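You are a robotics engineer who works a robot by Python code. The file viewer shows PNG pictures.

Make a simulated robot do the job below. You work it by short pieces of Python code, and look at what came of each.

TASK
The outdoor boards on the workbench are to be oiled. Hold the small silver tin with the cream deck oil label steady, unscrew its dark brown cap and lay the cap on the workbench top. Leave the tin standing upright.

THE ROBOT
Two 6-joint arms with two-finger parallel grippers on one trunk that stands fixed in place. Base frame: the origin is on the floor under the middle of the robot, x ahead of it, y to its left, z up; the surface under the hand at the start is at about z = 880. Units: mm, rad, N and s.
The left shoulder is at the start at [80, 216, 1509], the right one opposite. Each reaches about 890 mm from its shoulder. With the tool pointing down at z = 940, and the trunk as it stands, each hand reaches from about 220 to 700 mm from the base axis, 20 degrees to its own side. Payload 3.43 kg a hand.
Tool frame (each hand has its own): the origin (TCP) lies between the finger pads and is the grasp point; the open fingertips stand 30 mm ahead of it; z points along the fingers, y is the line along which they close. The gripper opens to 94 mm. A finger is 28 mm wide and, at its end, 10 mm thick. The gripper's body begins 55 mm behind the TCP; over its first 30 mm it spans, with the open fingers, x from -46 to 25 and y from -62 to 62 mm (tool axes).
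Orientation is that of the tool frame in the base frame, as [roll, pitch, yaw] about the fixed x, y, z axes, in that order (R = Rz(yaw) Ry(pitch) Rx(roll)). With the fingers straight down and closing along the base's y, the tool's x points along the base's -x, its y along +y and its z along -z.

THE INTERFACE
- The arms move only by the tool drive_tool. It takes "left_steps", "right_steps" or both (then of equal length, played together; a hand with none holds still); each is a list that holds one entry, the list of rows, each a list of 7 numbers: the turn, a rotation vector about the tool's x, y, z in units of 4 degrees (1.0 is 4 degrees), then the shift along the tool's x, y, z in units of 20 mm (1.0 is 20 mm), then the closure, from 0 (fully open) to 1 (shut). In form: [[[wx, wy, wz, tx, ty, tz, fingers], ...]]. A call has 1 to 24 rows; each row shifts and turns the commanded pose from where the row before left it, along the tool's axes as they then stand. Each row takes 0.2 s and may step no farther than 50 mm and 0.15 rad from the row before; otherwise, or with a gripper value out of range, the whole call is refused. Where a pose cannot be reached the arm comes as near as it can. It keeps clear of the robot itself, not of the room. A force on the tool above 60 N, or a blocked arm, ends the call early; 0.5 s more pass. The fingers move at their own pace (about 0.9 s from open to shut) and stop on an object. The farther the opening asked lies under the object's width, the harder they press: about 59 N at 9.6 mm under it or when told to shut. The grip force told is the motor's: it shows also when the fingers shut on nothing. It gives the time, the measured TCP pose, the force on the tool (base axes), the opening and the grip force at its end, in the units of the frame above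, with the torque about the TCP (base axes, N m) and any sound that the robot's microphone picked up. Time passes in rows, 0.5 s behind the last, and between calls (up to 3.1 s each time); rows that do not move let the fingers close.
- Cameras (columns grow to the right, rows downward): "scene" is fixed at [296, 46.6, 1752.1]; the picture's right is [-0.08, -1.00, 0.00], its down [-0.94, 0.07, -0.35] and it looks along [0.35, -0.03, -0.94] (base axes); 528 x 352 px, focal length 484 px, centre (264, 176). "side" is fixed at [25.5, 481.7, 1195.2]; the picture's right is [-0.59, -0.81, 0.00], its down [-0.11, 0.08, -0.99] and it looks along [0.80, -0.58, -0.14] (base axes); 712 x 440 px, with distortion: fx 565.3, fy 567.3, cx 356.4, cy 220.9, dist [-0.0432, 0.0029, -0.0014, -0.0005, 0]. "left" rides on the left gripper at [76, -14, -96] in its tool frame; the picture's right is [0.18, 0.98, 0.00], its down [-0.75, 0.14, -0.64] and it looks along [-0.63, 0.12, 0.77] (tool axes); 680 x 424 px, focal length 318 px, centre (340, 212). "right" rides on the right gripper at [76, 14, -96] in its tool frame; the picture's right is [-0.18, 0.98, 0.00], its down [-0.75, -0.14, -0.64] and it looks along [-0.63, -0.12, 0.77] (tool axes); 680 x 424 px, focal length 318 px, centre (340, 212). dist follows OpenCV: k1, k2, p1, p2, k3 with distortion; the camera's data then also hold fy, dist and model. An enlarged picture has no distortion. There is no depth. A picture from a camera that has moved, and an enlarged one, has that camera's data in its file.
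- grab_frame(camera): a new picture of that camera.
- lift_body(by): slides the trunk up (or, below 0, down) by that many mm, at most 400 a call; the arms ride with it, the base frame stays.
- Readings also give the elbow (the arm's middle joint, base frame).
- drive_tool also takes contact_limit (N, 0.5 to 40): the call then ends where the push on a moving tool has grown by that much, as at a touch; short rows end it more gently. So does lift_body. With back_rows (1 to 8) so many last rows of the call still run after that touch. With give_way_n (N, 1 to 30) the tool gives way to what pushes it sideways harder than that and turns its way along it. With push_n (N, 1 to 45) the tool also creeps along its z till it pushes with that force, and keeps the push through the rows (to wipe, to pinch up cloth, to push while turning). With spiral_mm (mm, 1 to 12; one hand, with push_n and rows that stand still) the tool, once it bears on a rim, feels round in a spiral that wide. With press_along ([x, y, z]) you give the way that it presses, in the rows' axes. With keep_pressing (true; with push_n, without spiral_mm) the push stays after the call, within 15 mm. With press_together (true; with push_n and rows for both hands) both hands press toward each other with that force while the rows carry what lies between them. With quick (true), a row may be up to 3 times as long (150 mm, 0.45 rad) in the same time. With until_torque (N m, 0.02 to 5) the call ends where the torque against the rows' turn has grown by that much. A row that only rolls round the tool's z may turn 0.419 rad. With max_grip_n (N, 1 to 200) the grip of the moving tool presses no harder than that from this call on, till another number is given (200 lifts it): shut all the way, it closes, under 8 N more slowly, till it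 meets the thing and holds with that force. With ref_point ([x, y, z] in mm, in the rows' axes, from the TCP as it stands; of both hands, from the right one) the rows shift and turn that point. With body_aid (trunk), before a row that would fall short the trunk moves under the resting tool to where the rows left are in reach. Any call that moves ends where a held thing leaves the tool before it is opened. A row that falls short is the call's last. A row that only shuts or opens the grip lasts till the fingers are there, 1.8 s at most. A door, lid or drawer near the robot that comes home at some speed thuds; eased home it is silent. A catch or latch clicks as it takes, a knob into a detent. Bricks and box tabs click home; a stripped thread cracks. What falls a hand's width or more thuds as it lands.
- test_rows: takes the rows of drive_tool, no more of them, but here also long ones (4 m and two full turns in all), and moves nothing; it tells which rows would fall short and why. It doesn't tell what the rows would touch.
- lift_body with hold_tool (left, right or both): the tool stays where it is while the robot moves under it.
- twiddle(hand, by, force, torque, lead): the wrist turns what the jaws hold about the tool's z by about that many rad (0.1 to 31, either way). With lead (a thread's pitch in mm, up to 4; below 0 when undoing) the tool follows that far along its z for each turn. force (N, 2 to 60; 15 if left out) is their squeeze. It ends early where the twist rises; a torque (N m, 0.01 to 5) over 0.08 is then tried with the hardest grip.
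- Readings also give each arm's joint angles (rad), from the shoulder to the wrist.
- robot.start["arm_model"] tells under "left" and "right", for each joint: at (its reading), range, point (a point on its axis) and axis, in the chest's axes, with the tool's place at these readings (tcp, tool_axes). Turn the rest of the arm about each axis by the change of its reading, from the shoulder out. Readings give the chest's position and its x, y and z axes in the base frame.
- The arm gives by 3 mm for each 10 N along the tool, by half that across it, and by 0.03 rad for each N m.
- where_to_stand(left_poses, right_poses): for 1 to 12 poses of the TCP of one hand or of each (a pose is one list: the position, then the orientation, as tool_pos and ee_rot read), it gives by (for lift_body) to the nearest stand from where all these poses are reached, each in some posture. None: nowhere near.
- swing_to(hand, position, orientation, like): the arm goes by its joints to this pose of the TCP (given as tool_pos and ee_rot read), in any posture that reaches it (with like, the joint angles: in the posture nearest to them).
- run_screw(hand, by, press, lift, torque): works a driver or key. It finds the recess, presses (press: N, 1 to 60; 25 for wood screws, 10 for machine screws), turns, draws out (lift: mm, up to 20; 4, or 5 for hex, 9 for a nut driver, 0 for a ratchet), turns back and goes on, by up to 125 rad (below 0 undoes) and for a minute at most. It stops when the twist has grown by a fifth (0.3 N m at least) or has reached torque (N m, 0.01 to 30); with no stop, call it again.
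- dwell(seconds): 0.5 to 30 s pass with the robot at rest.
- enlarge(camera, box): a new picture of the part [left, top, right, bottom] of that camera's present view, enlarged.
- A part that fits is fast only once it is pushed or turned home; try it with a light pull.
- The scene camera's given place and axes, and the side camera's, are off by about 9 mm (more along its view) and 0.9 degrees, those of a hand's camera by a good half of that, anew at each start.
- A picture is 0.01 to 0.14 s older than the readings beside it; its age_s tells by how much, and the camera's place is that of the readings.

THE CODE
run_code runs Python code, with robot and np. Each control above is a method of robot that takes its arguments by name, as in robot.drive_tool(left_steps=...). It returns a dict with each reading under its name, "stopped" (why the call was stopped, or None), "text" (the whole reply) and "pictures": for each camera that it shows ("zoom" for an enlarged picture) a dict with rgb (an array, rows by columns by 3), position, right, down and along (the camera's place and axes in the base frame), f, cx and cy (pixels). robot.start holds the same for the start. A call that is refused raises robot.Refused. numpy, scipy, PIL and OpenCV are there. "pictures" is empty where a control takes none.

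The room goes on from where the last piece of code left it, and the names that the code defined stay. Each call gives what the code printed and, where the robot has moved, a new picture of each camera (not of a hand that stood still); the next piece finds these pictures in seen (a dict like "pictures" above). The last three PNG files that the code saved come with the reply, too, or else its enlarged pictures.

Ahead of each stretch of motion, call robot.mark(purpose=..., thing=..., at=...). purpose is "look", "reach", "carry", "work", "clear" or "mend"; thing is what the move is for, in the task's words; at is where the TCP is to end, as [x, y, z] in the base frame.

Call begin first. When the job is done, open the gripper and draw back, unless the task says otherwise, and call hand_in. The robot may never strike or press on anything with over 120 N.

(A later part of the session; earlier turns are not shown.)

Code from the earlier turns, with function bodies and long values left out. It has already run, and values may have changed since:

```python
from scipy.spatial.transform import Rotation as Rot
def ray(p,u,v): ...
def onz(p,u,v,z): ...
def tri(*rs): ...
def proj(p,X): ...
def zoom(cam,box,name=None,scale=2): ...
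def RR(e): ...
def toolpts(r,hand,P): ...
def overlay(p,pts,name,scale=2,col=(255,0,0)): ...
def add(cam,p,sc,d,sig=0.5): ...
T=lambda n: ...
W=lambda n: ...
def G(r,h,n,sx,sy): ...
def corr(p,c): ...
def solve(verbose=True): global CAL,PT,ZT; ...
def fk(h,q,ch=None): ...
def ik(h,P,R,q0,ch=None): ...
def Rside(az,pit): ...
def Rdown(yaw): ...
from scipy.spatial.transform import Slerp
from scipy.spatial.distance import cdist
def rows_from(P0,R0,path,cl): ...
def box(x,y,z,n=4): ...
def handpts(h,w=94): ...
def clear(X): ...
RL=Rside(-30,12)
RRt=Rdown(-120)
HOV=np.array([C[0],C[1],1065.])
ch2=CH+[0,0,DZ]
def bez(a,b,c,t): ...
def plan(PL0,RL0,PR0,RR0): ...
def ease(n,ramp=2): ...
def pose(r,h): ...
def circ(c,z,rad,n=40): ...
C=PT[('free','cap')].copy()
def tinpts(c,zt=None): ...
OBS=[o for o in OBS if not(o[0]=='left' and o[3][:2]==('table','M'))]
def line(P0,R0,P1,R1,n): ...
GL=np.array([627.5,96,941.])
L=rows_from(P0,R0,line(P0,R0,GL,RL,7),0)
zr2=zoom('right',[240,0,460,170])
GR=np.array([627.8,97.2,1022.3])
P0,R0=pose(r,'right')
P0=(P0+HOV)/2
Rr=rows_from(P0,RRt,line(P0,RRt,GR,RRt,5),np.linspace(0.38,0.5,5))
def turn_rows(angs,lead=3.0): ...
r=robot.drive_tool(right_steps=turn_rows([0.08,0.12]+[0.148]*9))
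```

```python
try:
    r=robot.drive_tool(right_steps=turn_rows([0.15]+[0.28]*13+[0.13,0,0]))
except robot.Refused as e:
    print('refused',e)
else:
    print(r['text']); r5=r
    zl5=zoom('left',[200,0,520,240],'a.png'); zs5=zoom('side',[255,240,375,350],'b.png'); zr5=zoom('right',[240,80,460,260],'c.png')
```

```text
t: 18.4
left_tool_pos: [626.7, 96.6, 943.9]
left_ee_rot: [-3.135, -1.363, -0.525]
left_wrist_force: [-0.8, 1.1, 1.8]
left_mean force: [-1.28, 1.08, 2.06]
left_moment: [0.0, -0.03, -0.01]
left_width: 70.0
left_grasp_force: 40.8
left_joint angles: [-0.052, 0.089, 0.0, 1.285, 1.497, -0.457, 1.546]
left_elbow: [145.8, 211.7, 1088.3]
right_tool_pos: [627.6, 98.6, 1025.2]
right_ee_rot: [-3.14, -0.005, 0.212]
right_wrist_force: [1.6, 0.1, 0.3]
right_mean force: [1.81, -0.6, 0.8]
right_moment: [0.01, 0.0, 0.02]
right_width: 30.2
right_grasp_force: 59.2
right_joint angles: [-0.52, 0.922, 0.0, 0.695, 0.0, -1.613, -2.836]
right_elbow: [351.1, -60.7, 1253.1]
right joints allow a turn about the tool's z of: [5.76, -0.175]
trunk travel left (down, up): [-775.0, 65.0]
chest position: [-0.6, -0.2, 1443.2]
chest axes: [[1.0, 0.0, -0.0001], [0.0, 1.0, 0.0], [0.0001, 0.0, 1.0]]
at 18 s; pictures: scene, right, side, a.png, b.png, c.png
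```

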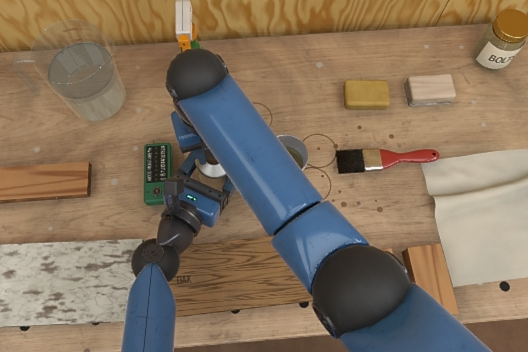

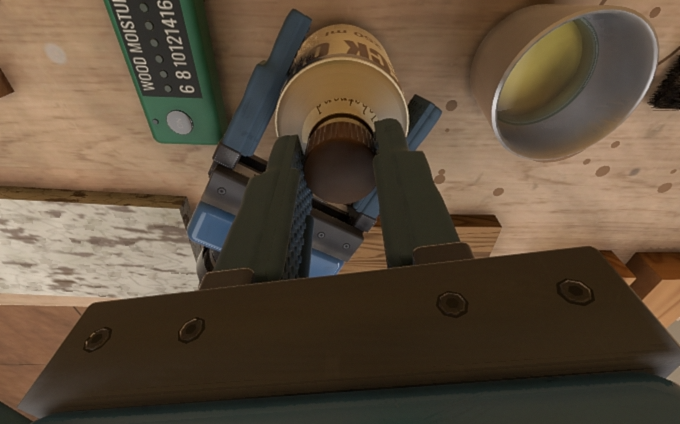

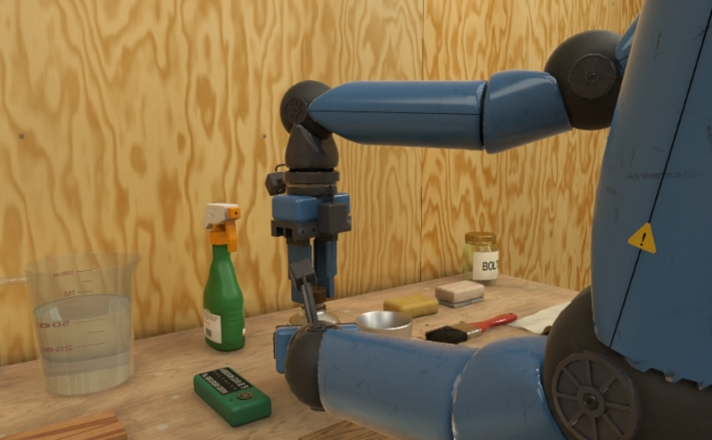

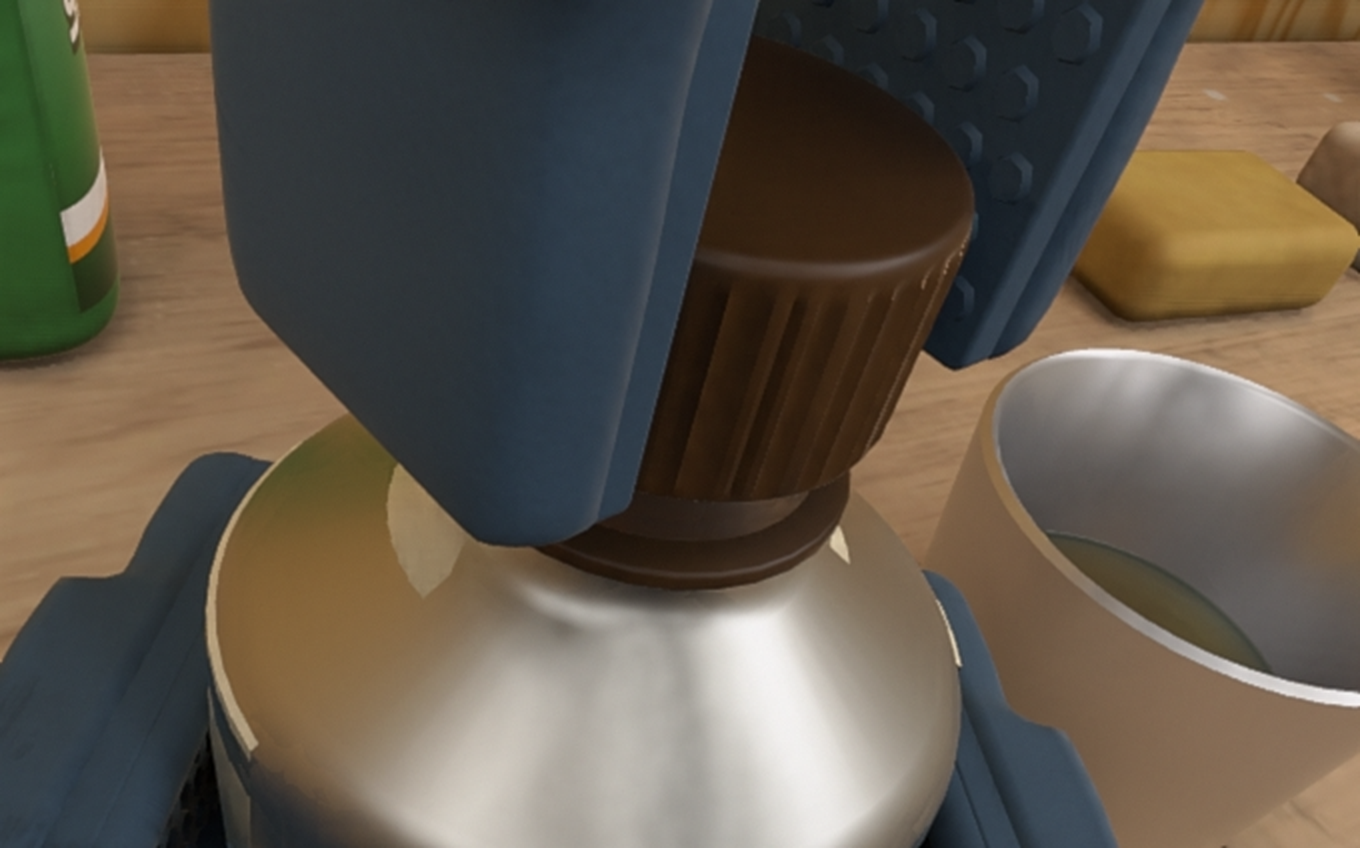

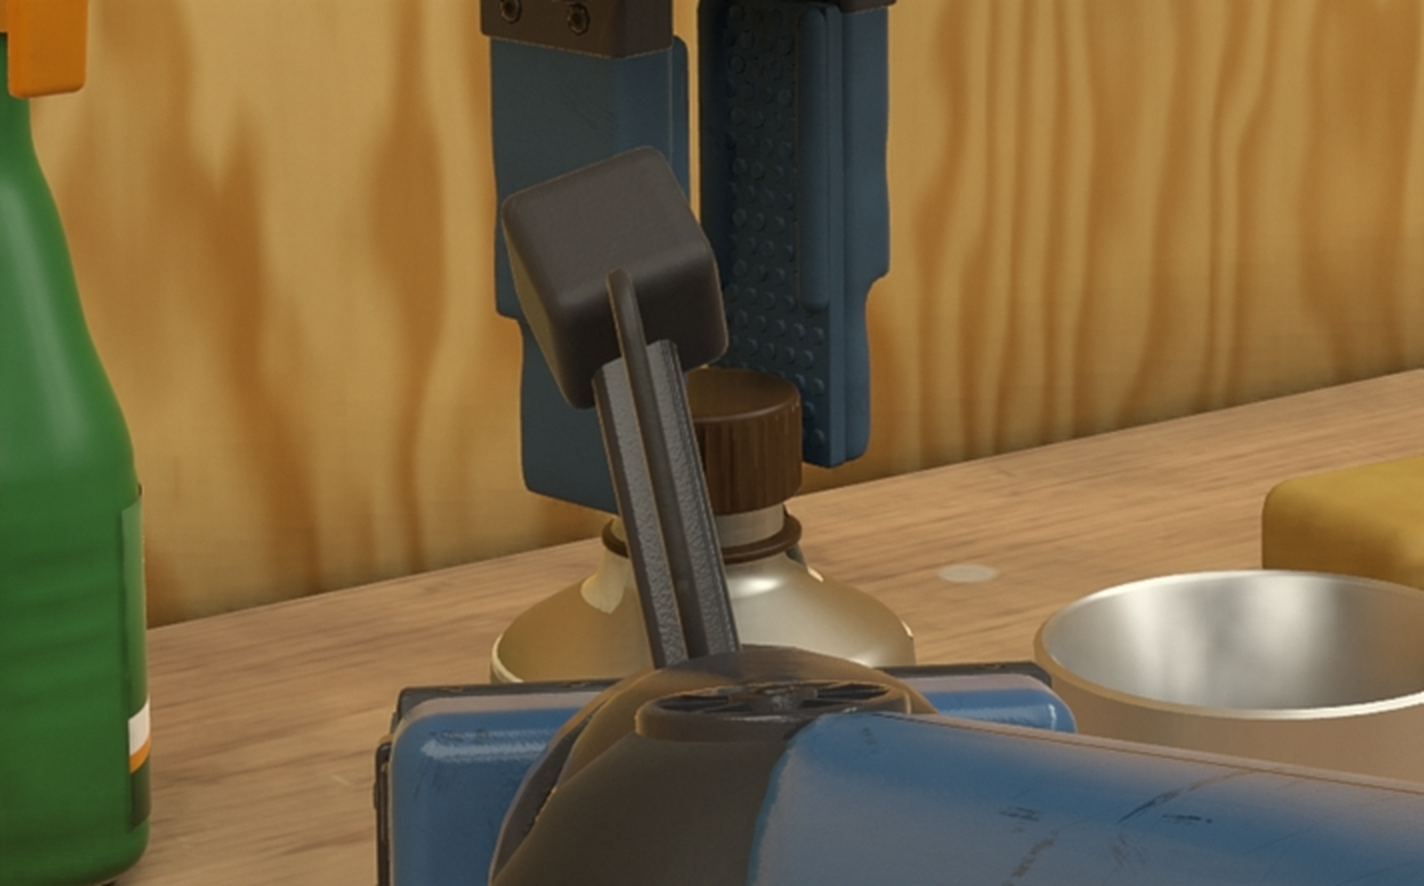

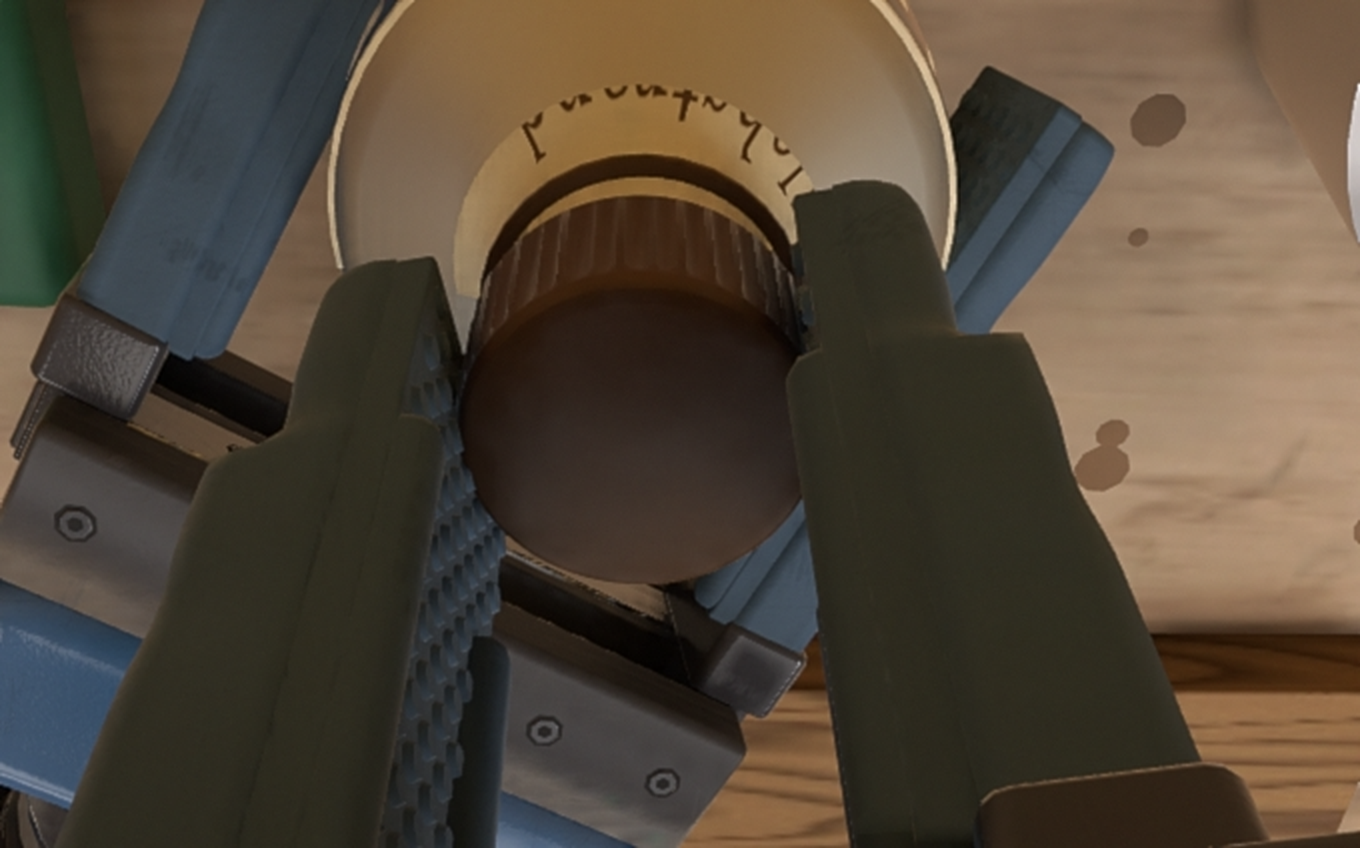

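```python
robot.mark(purpose="work",thing="dark brown cap",at=[627.8,97.5,1030.0])
r=robot.drive_tool(right_steps=[[[0,0,0,0,0,-0.75/20,1]]*6],contact_limit=5); print(r['text']); r6=r
zl6=zoom('left',[200,0,520,240],'a.png',1); zs6=zoom('side',[255,240,375,350],'b.png',1)
```

```text
t: 19.8
left_tool_pos: [626.7, 96.5, 943.9]
left_ee_rot: [-3.135, -1.363, -0.523]
left_wrist_force: [-1.1, 0.5, 1.6]
left_moment: [-0.01, 0.04, -0.01]
left_width: 70.0
left_grasp_force: 40.5
left_joint angles: [-0.052, 0.089, 0.0, 1.285, 1.496, -0.456, 1.548]
left_elbow: [145.8, 211.7, 1088.3]
right_tool_pos: [627.2, 98.4, 1028.4]
right_ee_rot: [-3.14, -0.005, 0.21]
right_wrist_force: [0.1, 0.6, -0.1]
right_moment: [0.02, -0.01, 0.03]
right_width: 30.2
right_grasp_force: 58.7
right_joint angles: [-0.52, 0.92, 0.0, 0.71, 0.0, -1.627, -2.833]
right_elbow: [349.6, -61.9, 1251.6]
right joints allow a turn about the tool's z of: [5.76, -0.175]
trunk travel left (down, up): [-775.0, 65.0]
chest position: [0.7, -1.0, 1443.5]
chest axes: [[1.0, 0.0, 0.0001], [0.0, 1.0, -0.0001], [-0.0001, 0.0001, 1.0]]
at 20 s; pictures: scene, right, side, a.png, b.png
```

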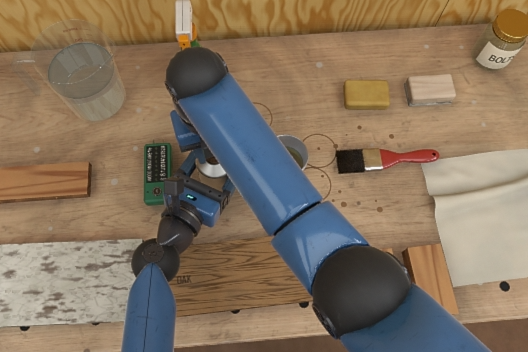

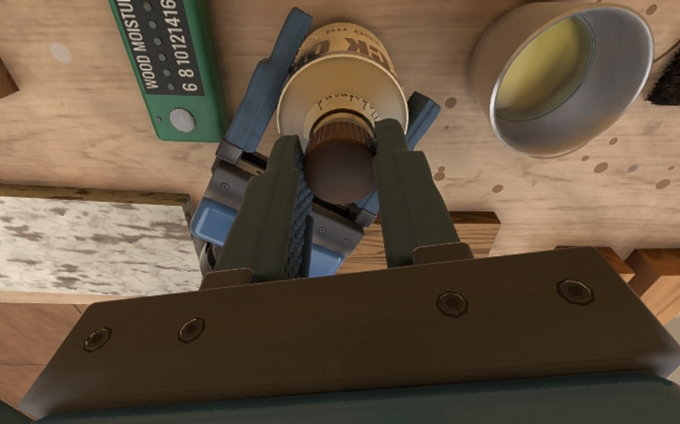

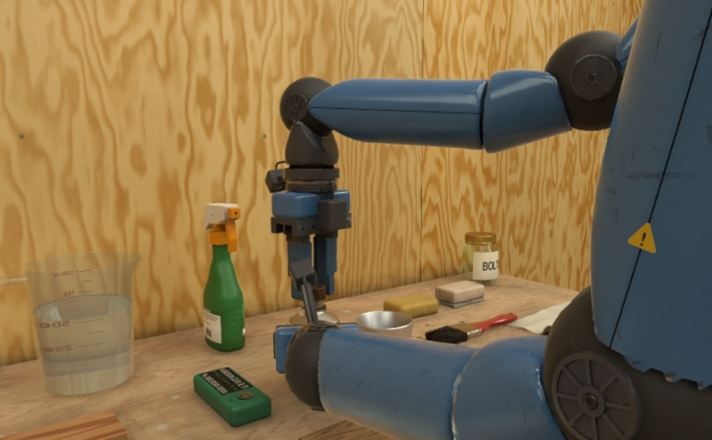

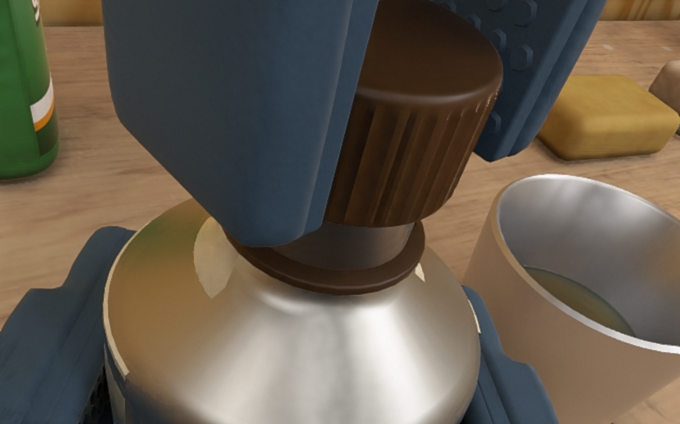

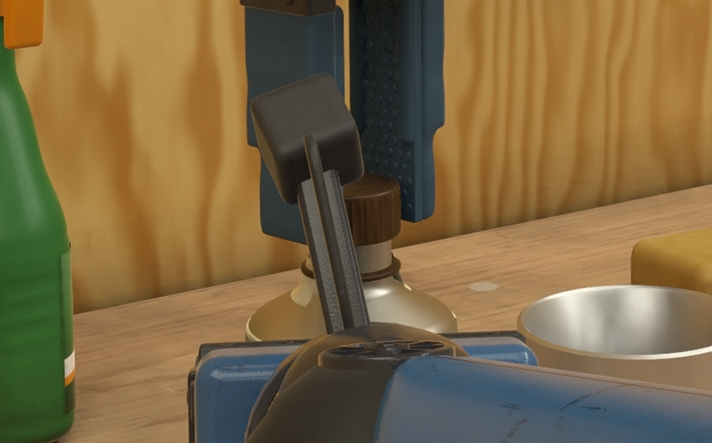

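```python
P0,R0=pose(r,'right'); R0=Rdown(-120+np.degrees(0.2+0.148*9+0.28+0.28*13)); print(Rot.from_matrix(R0.T@pose(r,'right')[1]).as_rotvec())
PL=np.array([550,-118,921.]); RP=Rdown(170)
up=P0+[0,0,22]
def bez3(a,b,c,d,t): return (1-t)**3*a+3*t*(1-t)**2*np.array(b)+3*t*t*(1-t)*np.array(c)+t**3*d
sl=Slerp([0,1],Rot.from_matrix([R0,RP]))
path=[(P0+[0,0,d],R0) for d in(5,13,22)]+[(bez3(up,[620,70,1090.],[550,-118,1030.],PL,t),sl(min(1,t*1.2)).as_matrix()) for t in ease(13,3)]
q=r['right_joint angles']; pL,rL=pose(r,'left'); XL=pL+handpts('left',70)@rL.T
ok=True
for p,rr in path:
    q,e,m=ik('right',p,rr,q,ch2); X=p+np.vstack([handpts('right',30),box((-16,16),(-16,16),(17,33))])@rr.T
    print(p.round(),round(e,1),round(m,2),clear(X),int(cdist(X,XL).min())); ok&=(e<1 and m>0.02)
Rr=rows_from(P0,R0,path,1); t=robot.test_rows(right_steps=Rr)['text']; print(t)
if ok and t.startswith('every row'):
    robot.mark(purpose="carry",thing="dark brown cap",at=[550,-118,912])
    r=robot.drive_tool(right_steps=Rr); print(r['stopped'],r['right_tool_pos'],r['right_wrist_force'],r['right_width'])
    if r['stopped'] is None:
        r=robot.drive_tool(right_steps=[[[0,0,0,0,0,d/20,1] for d in [2,2,1.5]+[1]*9]],contact_limit=3); print(r['text'])
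    r7=r
    zoom('side',[400,280,560,410],'b.png',2)
```

```text
[0.002 0.005 0.006]
[ 627.   98. 1033.] 0.0 0.17 {'tin': 15, 'cap': 0, 'cup': 83, 'spray': 43, 'beaker': 177, 'zmin': 1000} 16
[ 627.   98. 1041.] 0.0 0.17 {'tin': 23, 'cap': 0, 'cup': 89, 'spray': 46, 'beaker': 181, 'zmin': 1008} 24
[ 627.   98. 1050.] 0.0 0.17 {'tin': 32, 'cap': 9, 'cup': 96, 'spray': 51, 'beaker': 185, 'zmin': 1017} 32
[ 626.   95. 1054.] 0.0 0.18 {'tin': 35, 'cap': 12, 'cup': 98, 'spray': 54, 'beaker': 191, 'zmin': 1020} 36
[ 624.   87. 1059.] 0.0 0.19 {'tin': 40, 'cap': 17, 'cup': 98, 'spray': 61, 'beaker': 202, 'zmin': 1025} 41
[ 618.   69. 1062.] 0.0 0.19 {'tin': 44, 'cap': 21, 'cup': 96, 'spray': 72, 'beaker': 218, 'zmin': 1029} 45
[ 610.   47. 1062.] 0.0 0.14 {'tin': 43, 'cap': 23, 'cup': 90, 'spray': 89, 'beaker': 237, 'zmin': 1028} 50
[ 601.   21. 1057.] 0.0 0.09 {'tin': 43, 'cap': 34, 'cup': 83, 'spray': 110, 'beaker': 259, 'zmin': 1023} 58
[ 591.   -7. 1047.] 0.0 0.07 {'tin': 52, 'cap': 59, 'cup': 74, 'spray': 136, 'beaker': 284, 'zmin': 1014} 61
[ 581.  -34. 1035.] 0.0 0.06 {'tin': 73, 'cap': 88, 'cup': 61, 'spray': 165, 'beaker': 309, 'zmin': 1001} 73
[ 571.  -60. 1018.] 0.0 0.07 {'tin': 99, 'cap': 105, 'cup': 45, 'spray': 194, 'beaker': 333, 'zmin': 985} 88
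[563. -83. 998.] 0.0 0.1 {'tin': 113, 'cap': 116, 'cup': 33, 'spray': 222, 'beaker': 356, 'zmin': 965} 105
[ 556. -101.  975.] 0.0 0.15 {'tin': 119, 'cap': 129, 'cup': 33, 'spray': 243, 'beaker': 375, 'zmin': 942} 115
[ 552. -114.  949.] 0.0 0.21 {'tin': 125, 'cap': 141, 'cup': 43, 'spray': 254, 'beaker': 387, 'zmin': 916} 116
[ 550. -117.  931.] 0.0 0.24 {'tin': 128, 'cap': 145, 'cup': 47, 'spray': 258, 'beaker': 391, 'zmin': 897} 112
[ 550. -118.  921.] 0.0 0.24 {'tin': 128, 'cap': 145, 'cup': 39, 'spray': 258, 'beaker': 392, 'zmin': 888} 110
every row is in reach
None [546.9, -119.4, 922.7] [-0.1, 0.1, 0.6] 30.2
t: 26.0
left_tool_pos: [626.8, 96.5, 943.9]
left_ee_rot: [-3.137, -1.362, -0.524]
left_wrist_force: [-0.4, 0.3, 2.0]
left_moment: [0.03, 0.06, 0.02]
left_width: 70.0
left_grasp_force: 40.6
left_joint angles: [-0.052, 0.089, 0.0, 1.283, 1.497, -0.456, 1.548]
left_elbow: [145.8, 211.7, 1088.3]
right_tool_pos: [548.6, -119.4, 912.8]
right_ee_rot: [-3.136, 0.005, -0.177]
right_wrist_force: [-0.2, 0.4, 0.7]
right_moment: [-0.01, -0.03, 0.0]
right_width: 30.2
right_grasp_force: 58.9
right_joint angles: [-0.202, 0.354, 0.0, 1.335, 0.007, -1.695, -2.763]
right_elbow: [235.3, -181.1, 1115.5]
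right joints allow a turn about the tool's z of: [5.76, -0.175]
trunk travel left (down, up): [-775.0, 65.0]
chest position: [0.7, -1.0, 1443.5]
chest axes: [[1.0, 0.0, 0.0001], [0.0, 1.0, -0.0001], [-0.0001, 0.0001, 1.0]]
stopped in row 11 (right hand): the force on the tool changed by as much as was asked; the commanded pose now lies on the row's line, as far along as the tool got
at 26 s; pictures: scene, right, side, b.png
```

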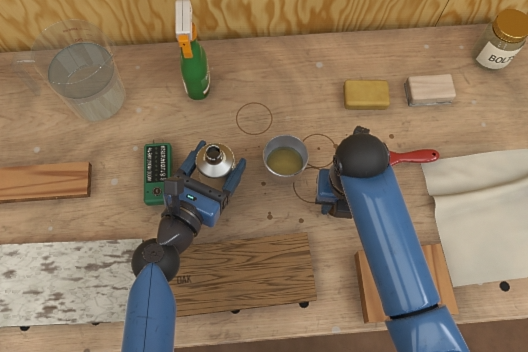

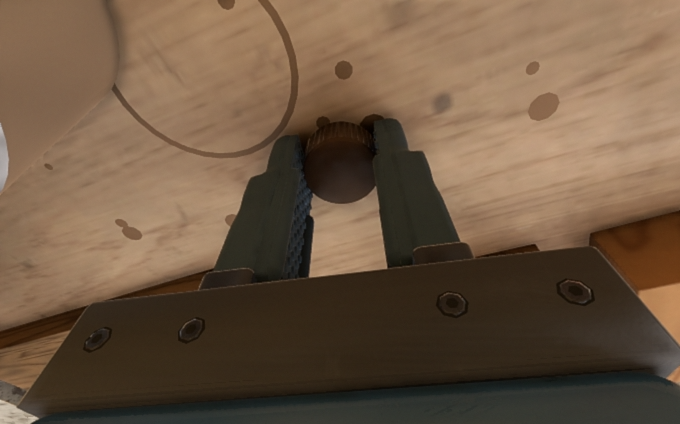

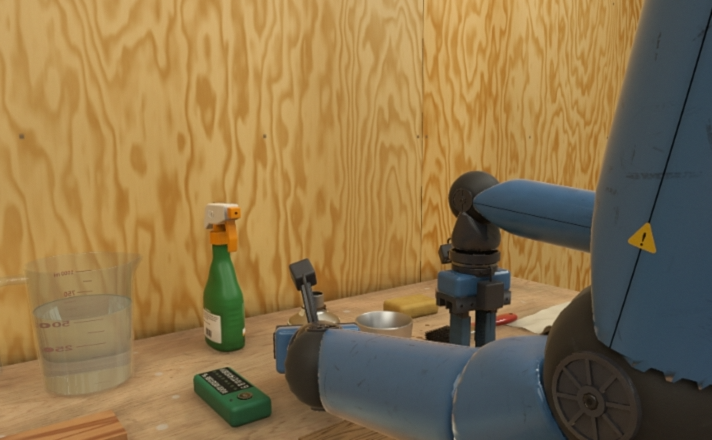

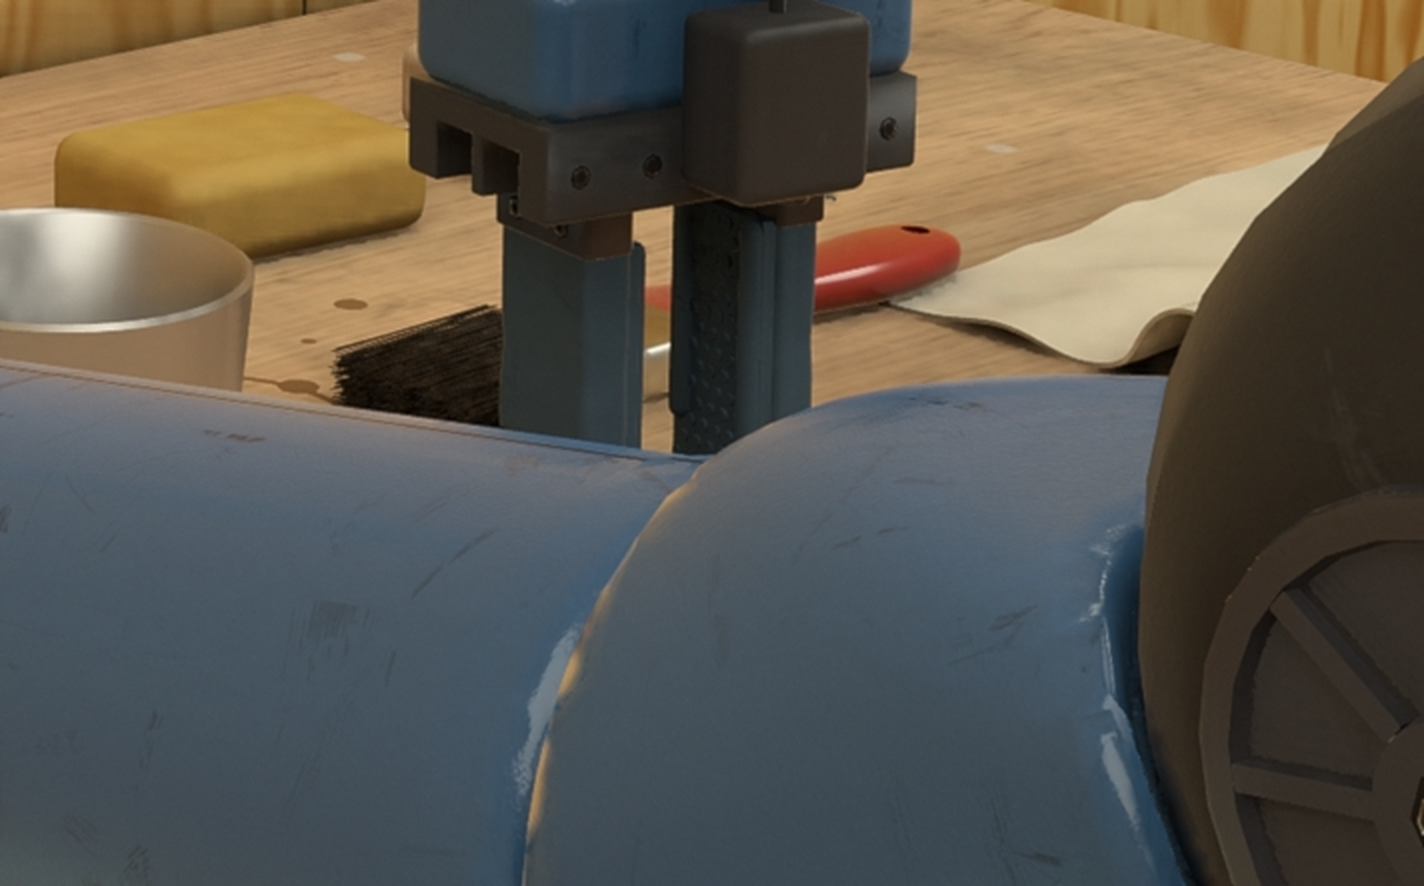

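```python
pL,rL=pose(r,'left'); pR,rR=pose(r,'right')
EL=pL-110*rL[:,2]+[0,0,15]; ER=pR+[0,-35,100]
pathL=line(pL,rL,EL,rL,7); pathR=[(bez(pR,pR+[0,0,75],ER,t),rR) for t in ease(7)]
L=[[[0,0,0,0,0,0,0.]]+rows_from(pL,rL,pathL,0)[0]]
Rr=[[[0,0,0,0,0,0,0.4]]+rows_from(pR,rR,pathR,np.linspace(0.35,0,7))[0]]
t=robot.test_rows(left_steps=L,right_steps=Rr)['text']; print(t, ik('right',ER,rR,r['right_joint angles'],ch2))
if t.startswith('every row'):
    robot.mark(purpose="clear",thing="dark brown cap and small silver deck oil tin",at=[float(v) for v in ER])
    r=robot.drive_tool(left_steps=L,right_steps=Rr); print(r['text'])
    zoom('scene',[130,100,400,280],'a.png',2)
```

```text
every row is in reach (array([-0.127,  0.379,  0.   ,  1.613,  0.008, -1.996, -2.834]), np.float64(4.350910802800194e-13), np.float64(0.011584646482686756))
t: 28.5
left_tool_pos: [533.8, 150.1, 982.2]
left_ee_rot: [-3.137, -1.36, -0.524]
left_wrist_force: [0.1, -0.8, 0.5]
left_moment: [-0.01, 0.02, 0.0]
left_width: 93.9
left_grasp_force: 0.1
left_joint angles: [0.122, -0.197, 0.0, 1.709, 1.3, -0.651, 1.751]
left_elbow: [47.0, 209.3, 1081.0]
right_tool_pos: [549.4, -154.2, 1012.0]
right_ee_rot: [-3.138, -0.002, -0.175]
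right_wrist_force: [0.5, 0.9, -0.5]
right_moment: [0.0, 0.0, 0.01]
right_width: 93.9
right_grasp_force: 0.0
right_joint angles: [-0.129, 0.379, 0.0, 1.613, 0.002, -1.99, -2.836]
right_elbow: [248.8, -194.1, 1122.2]
left joints allow a turn about the tool's z of: [4.712, -1.222]
right joints allow a turn about the tool's z of: [5.76, -0.175]
trunk travel left (down, up): [-775.0, 65.0]
chest position: [1.1, -1.2, 1443.5]
chest axes: [[1.0, 0.0, -0.0002], [0.0, 1.0, 0.0], [0.0002, 0.0, 1.0]]
at 29 s; pictures: scene, right, left, side, a.png
```

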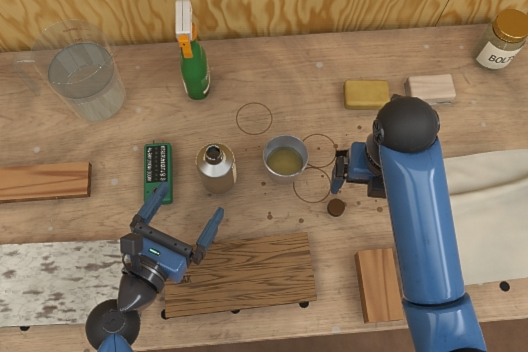

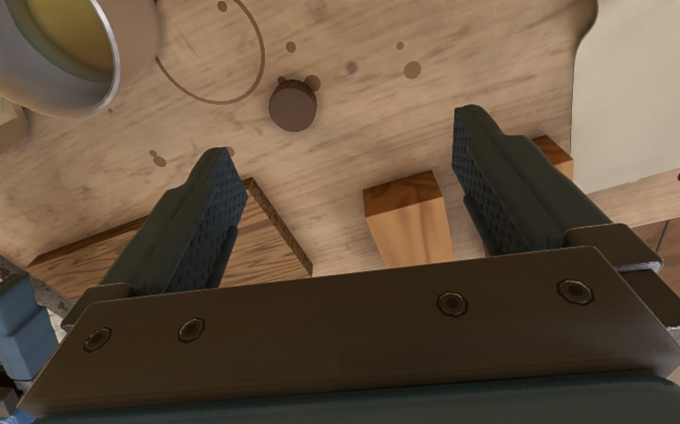

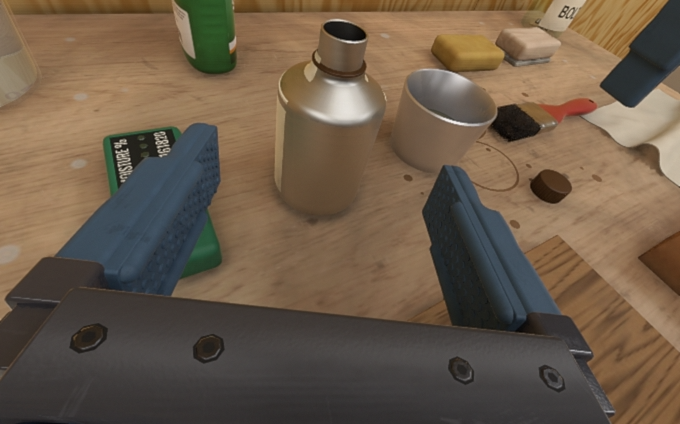

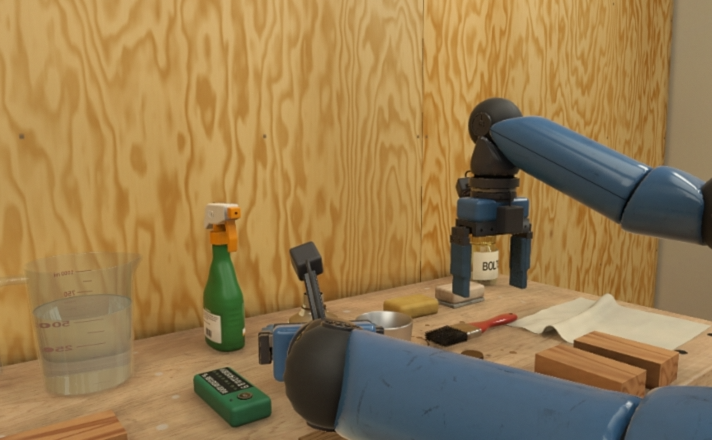

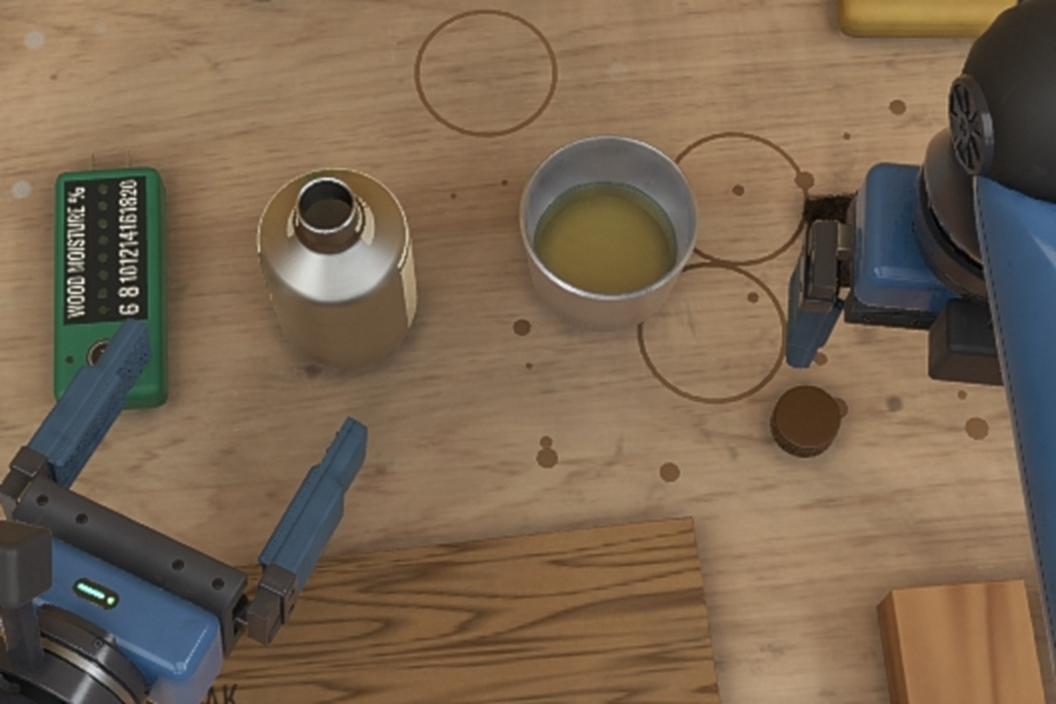

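Request:
hand_in()

```text
Handed in.
```

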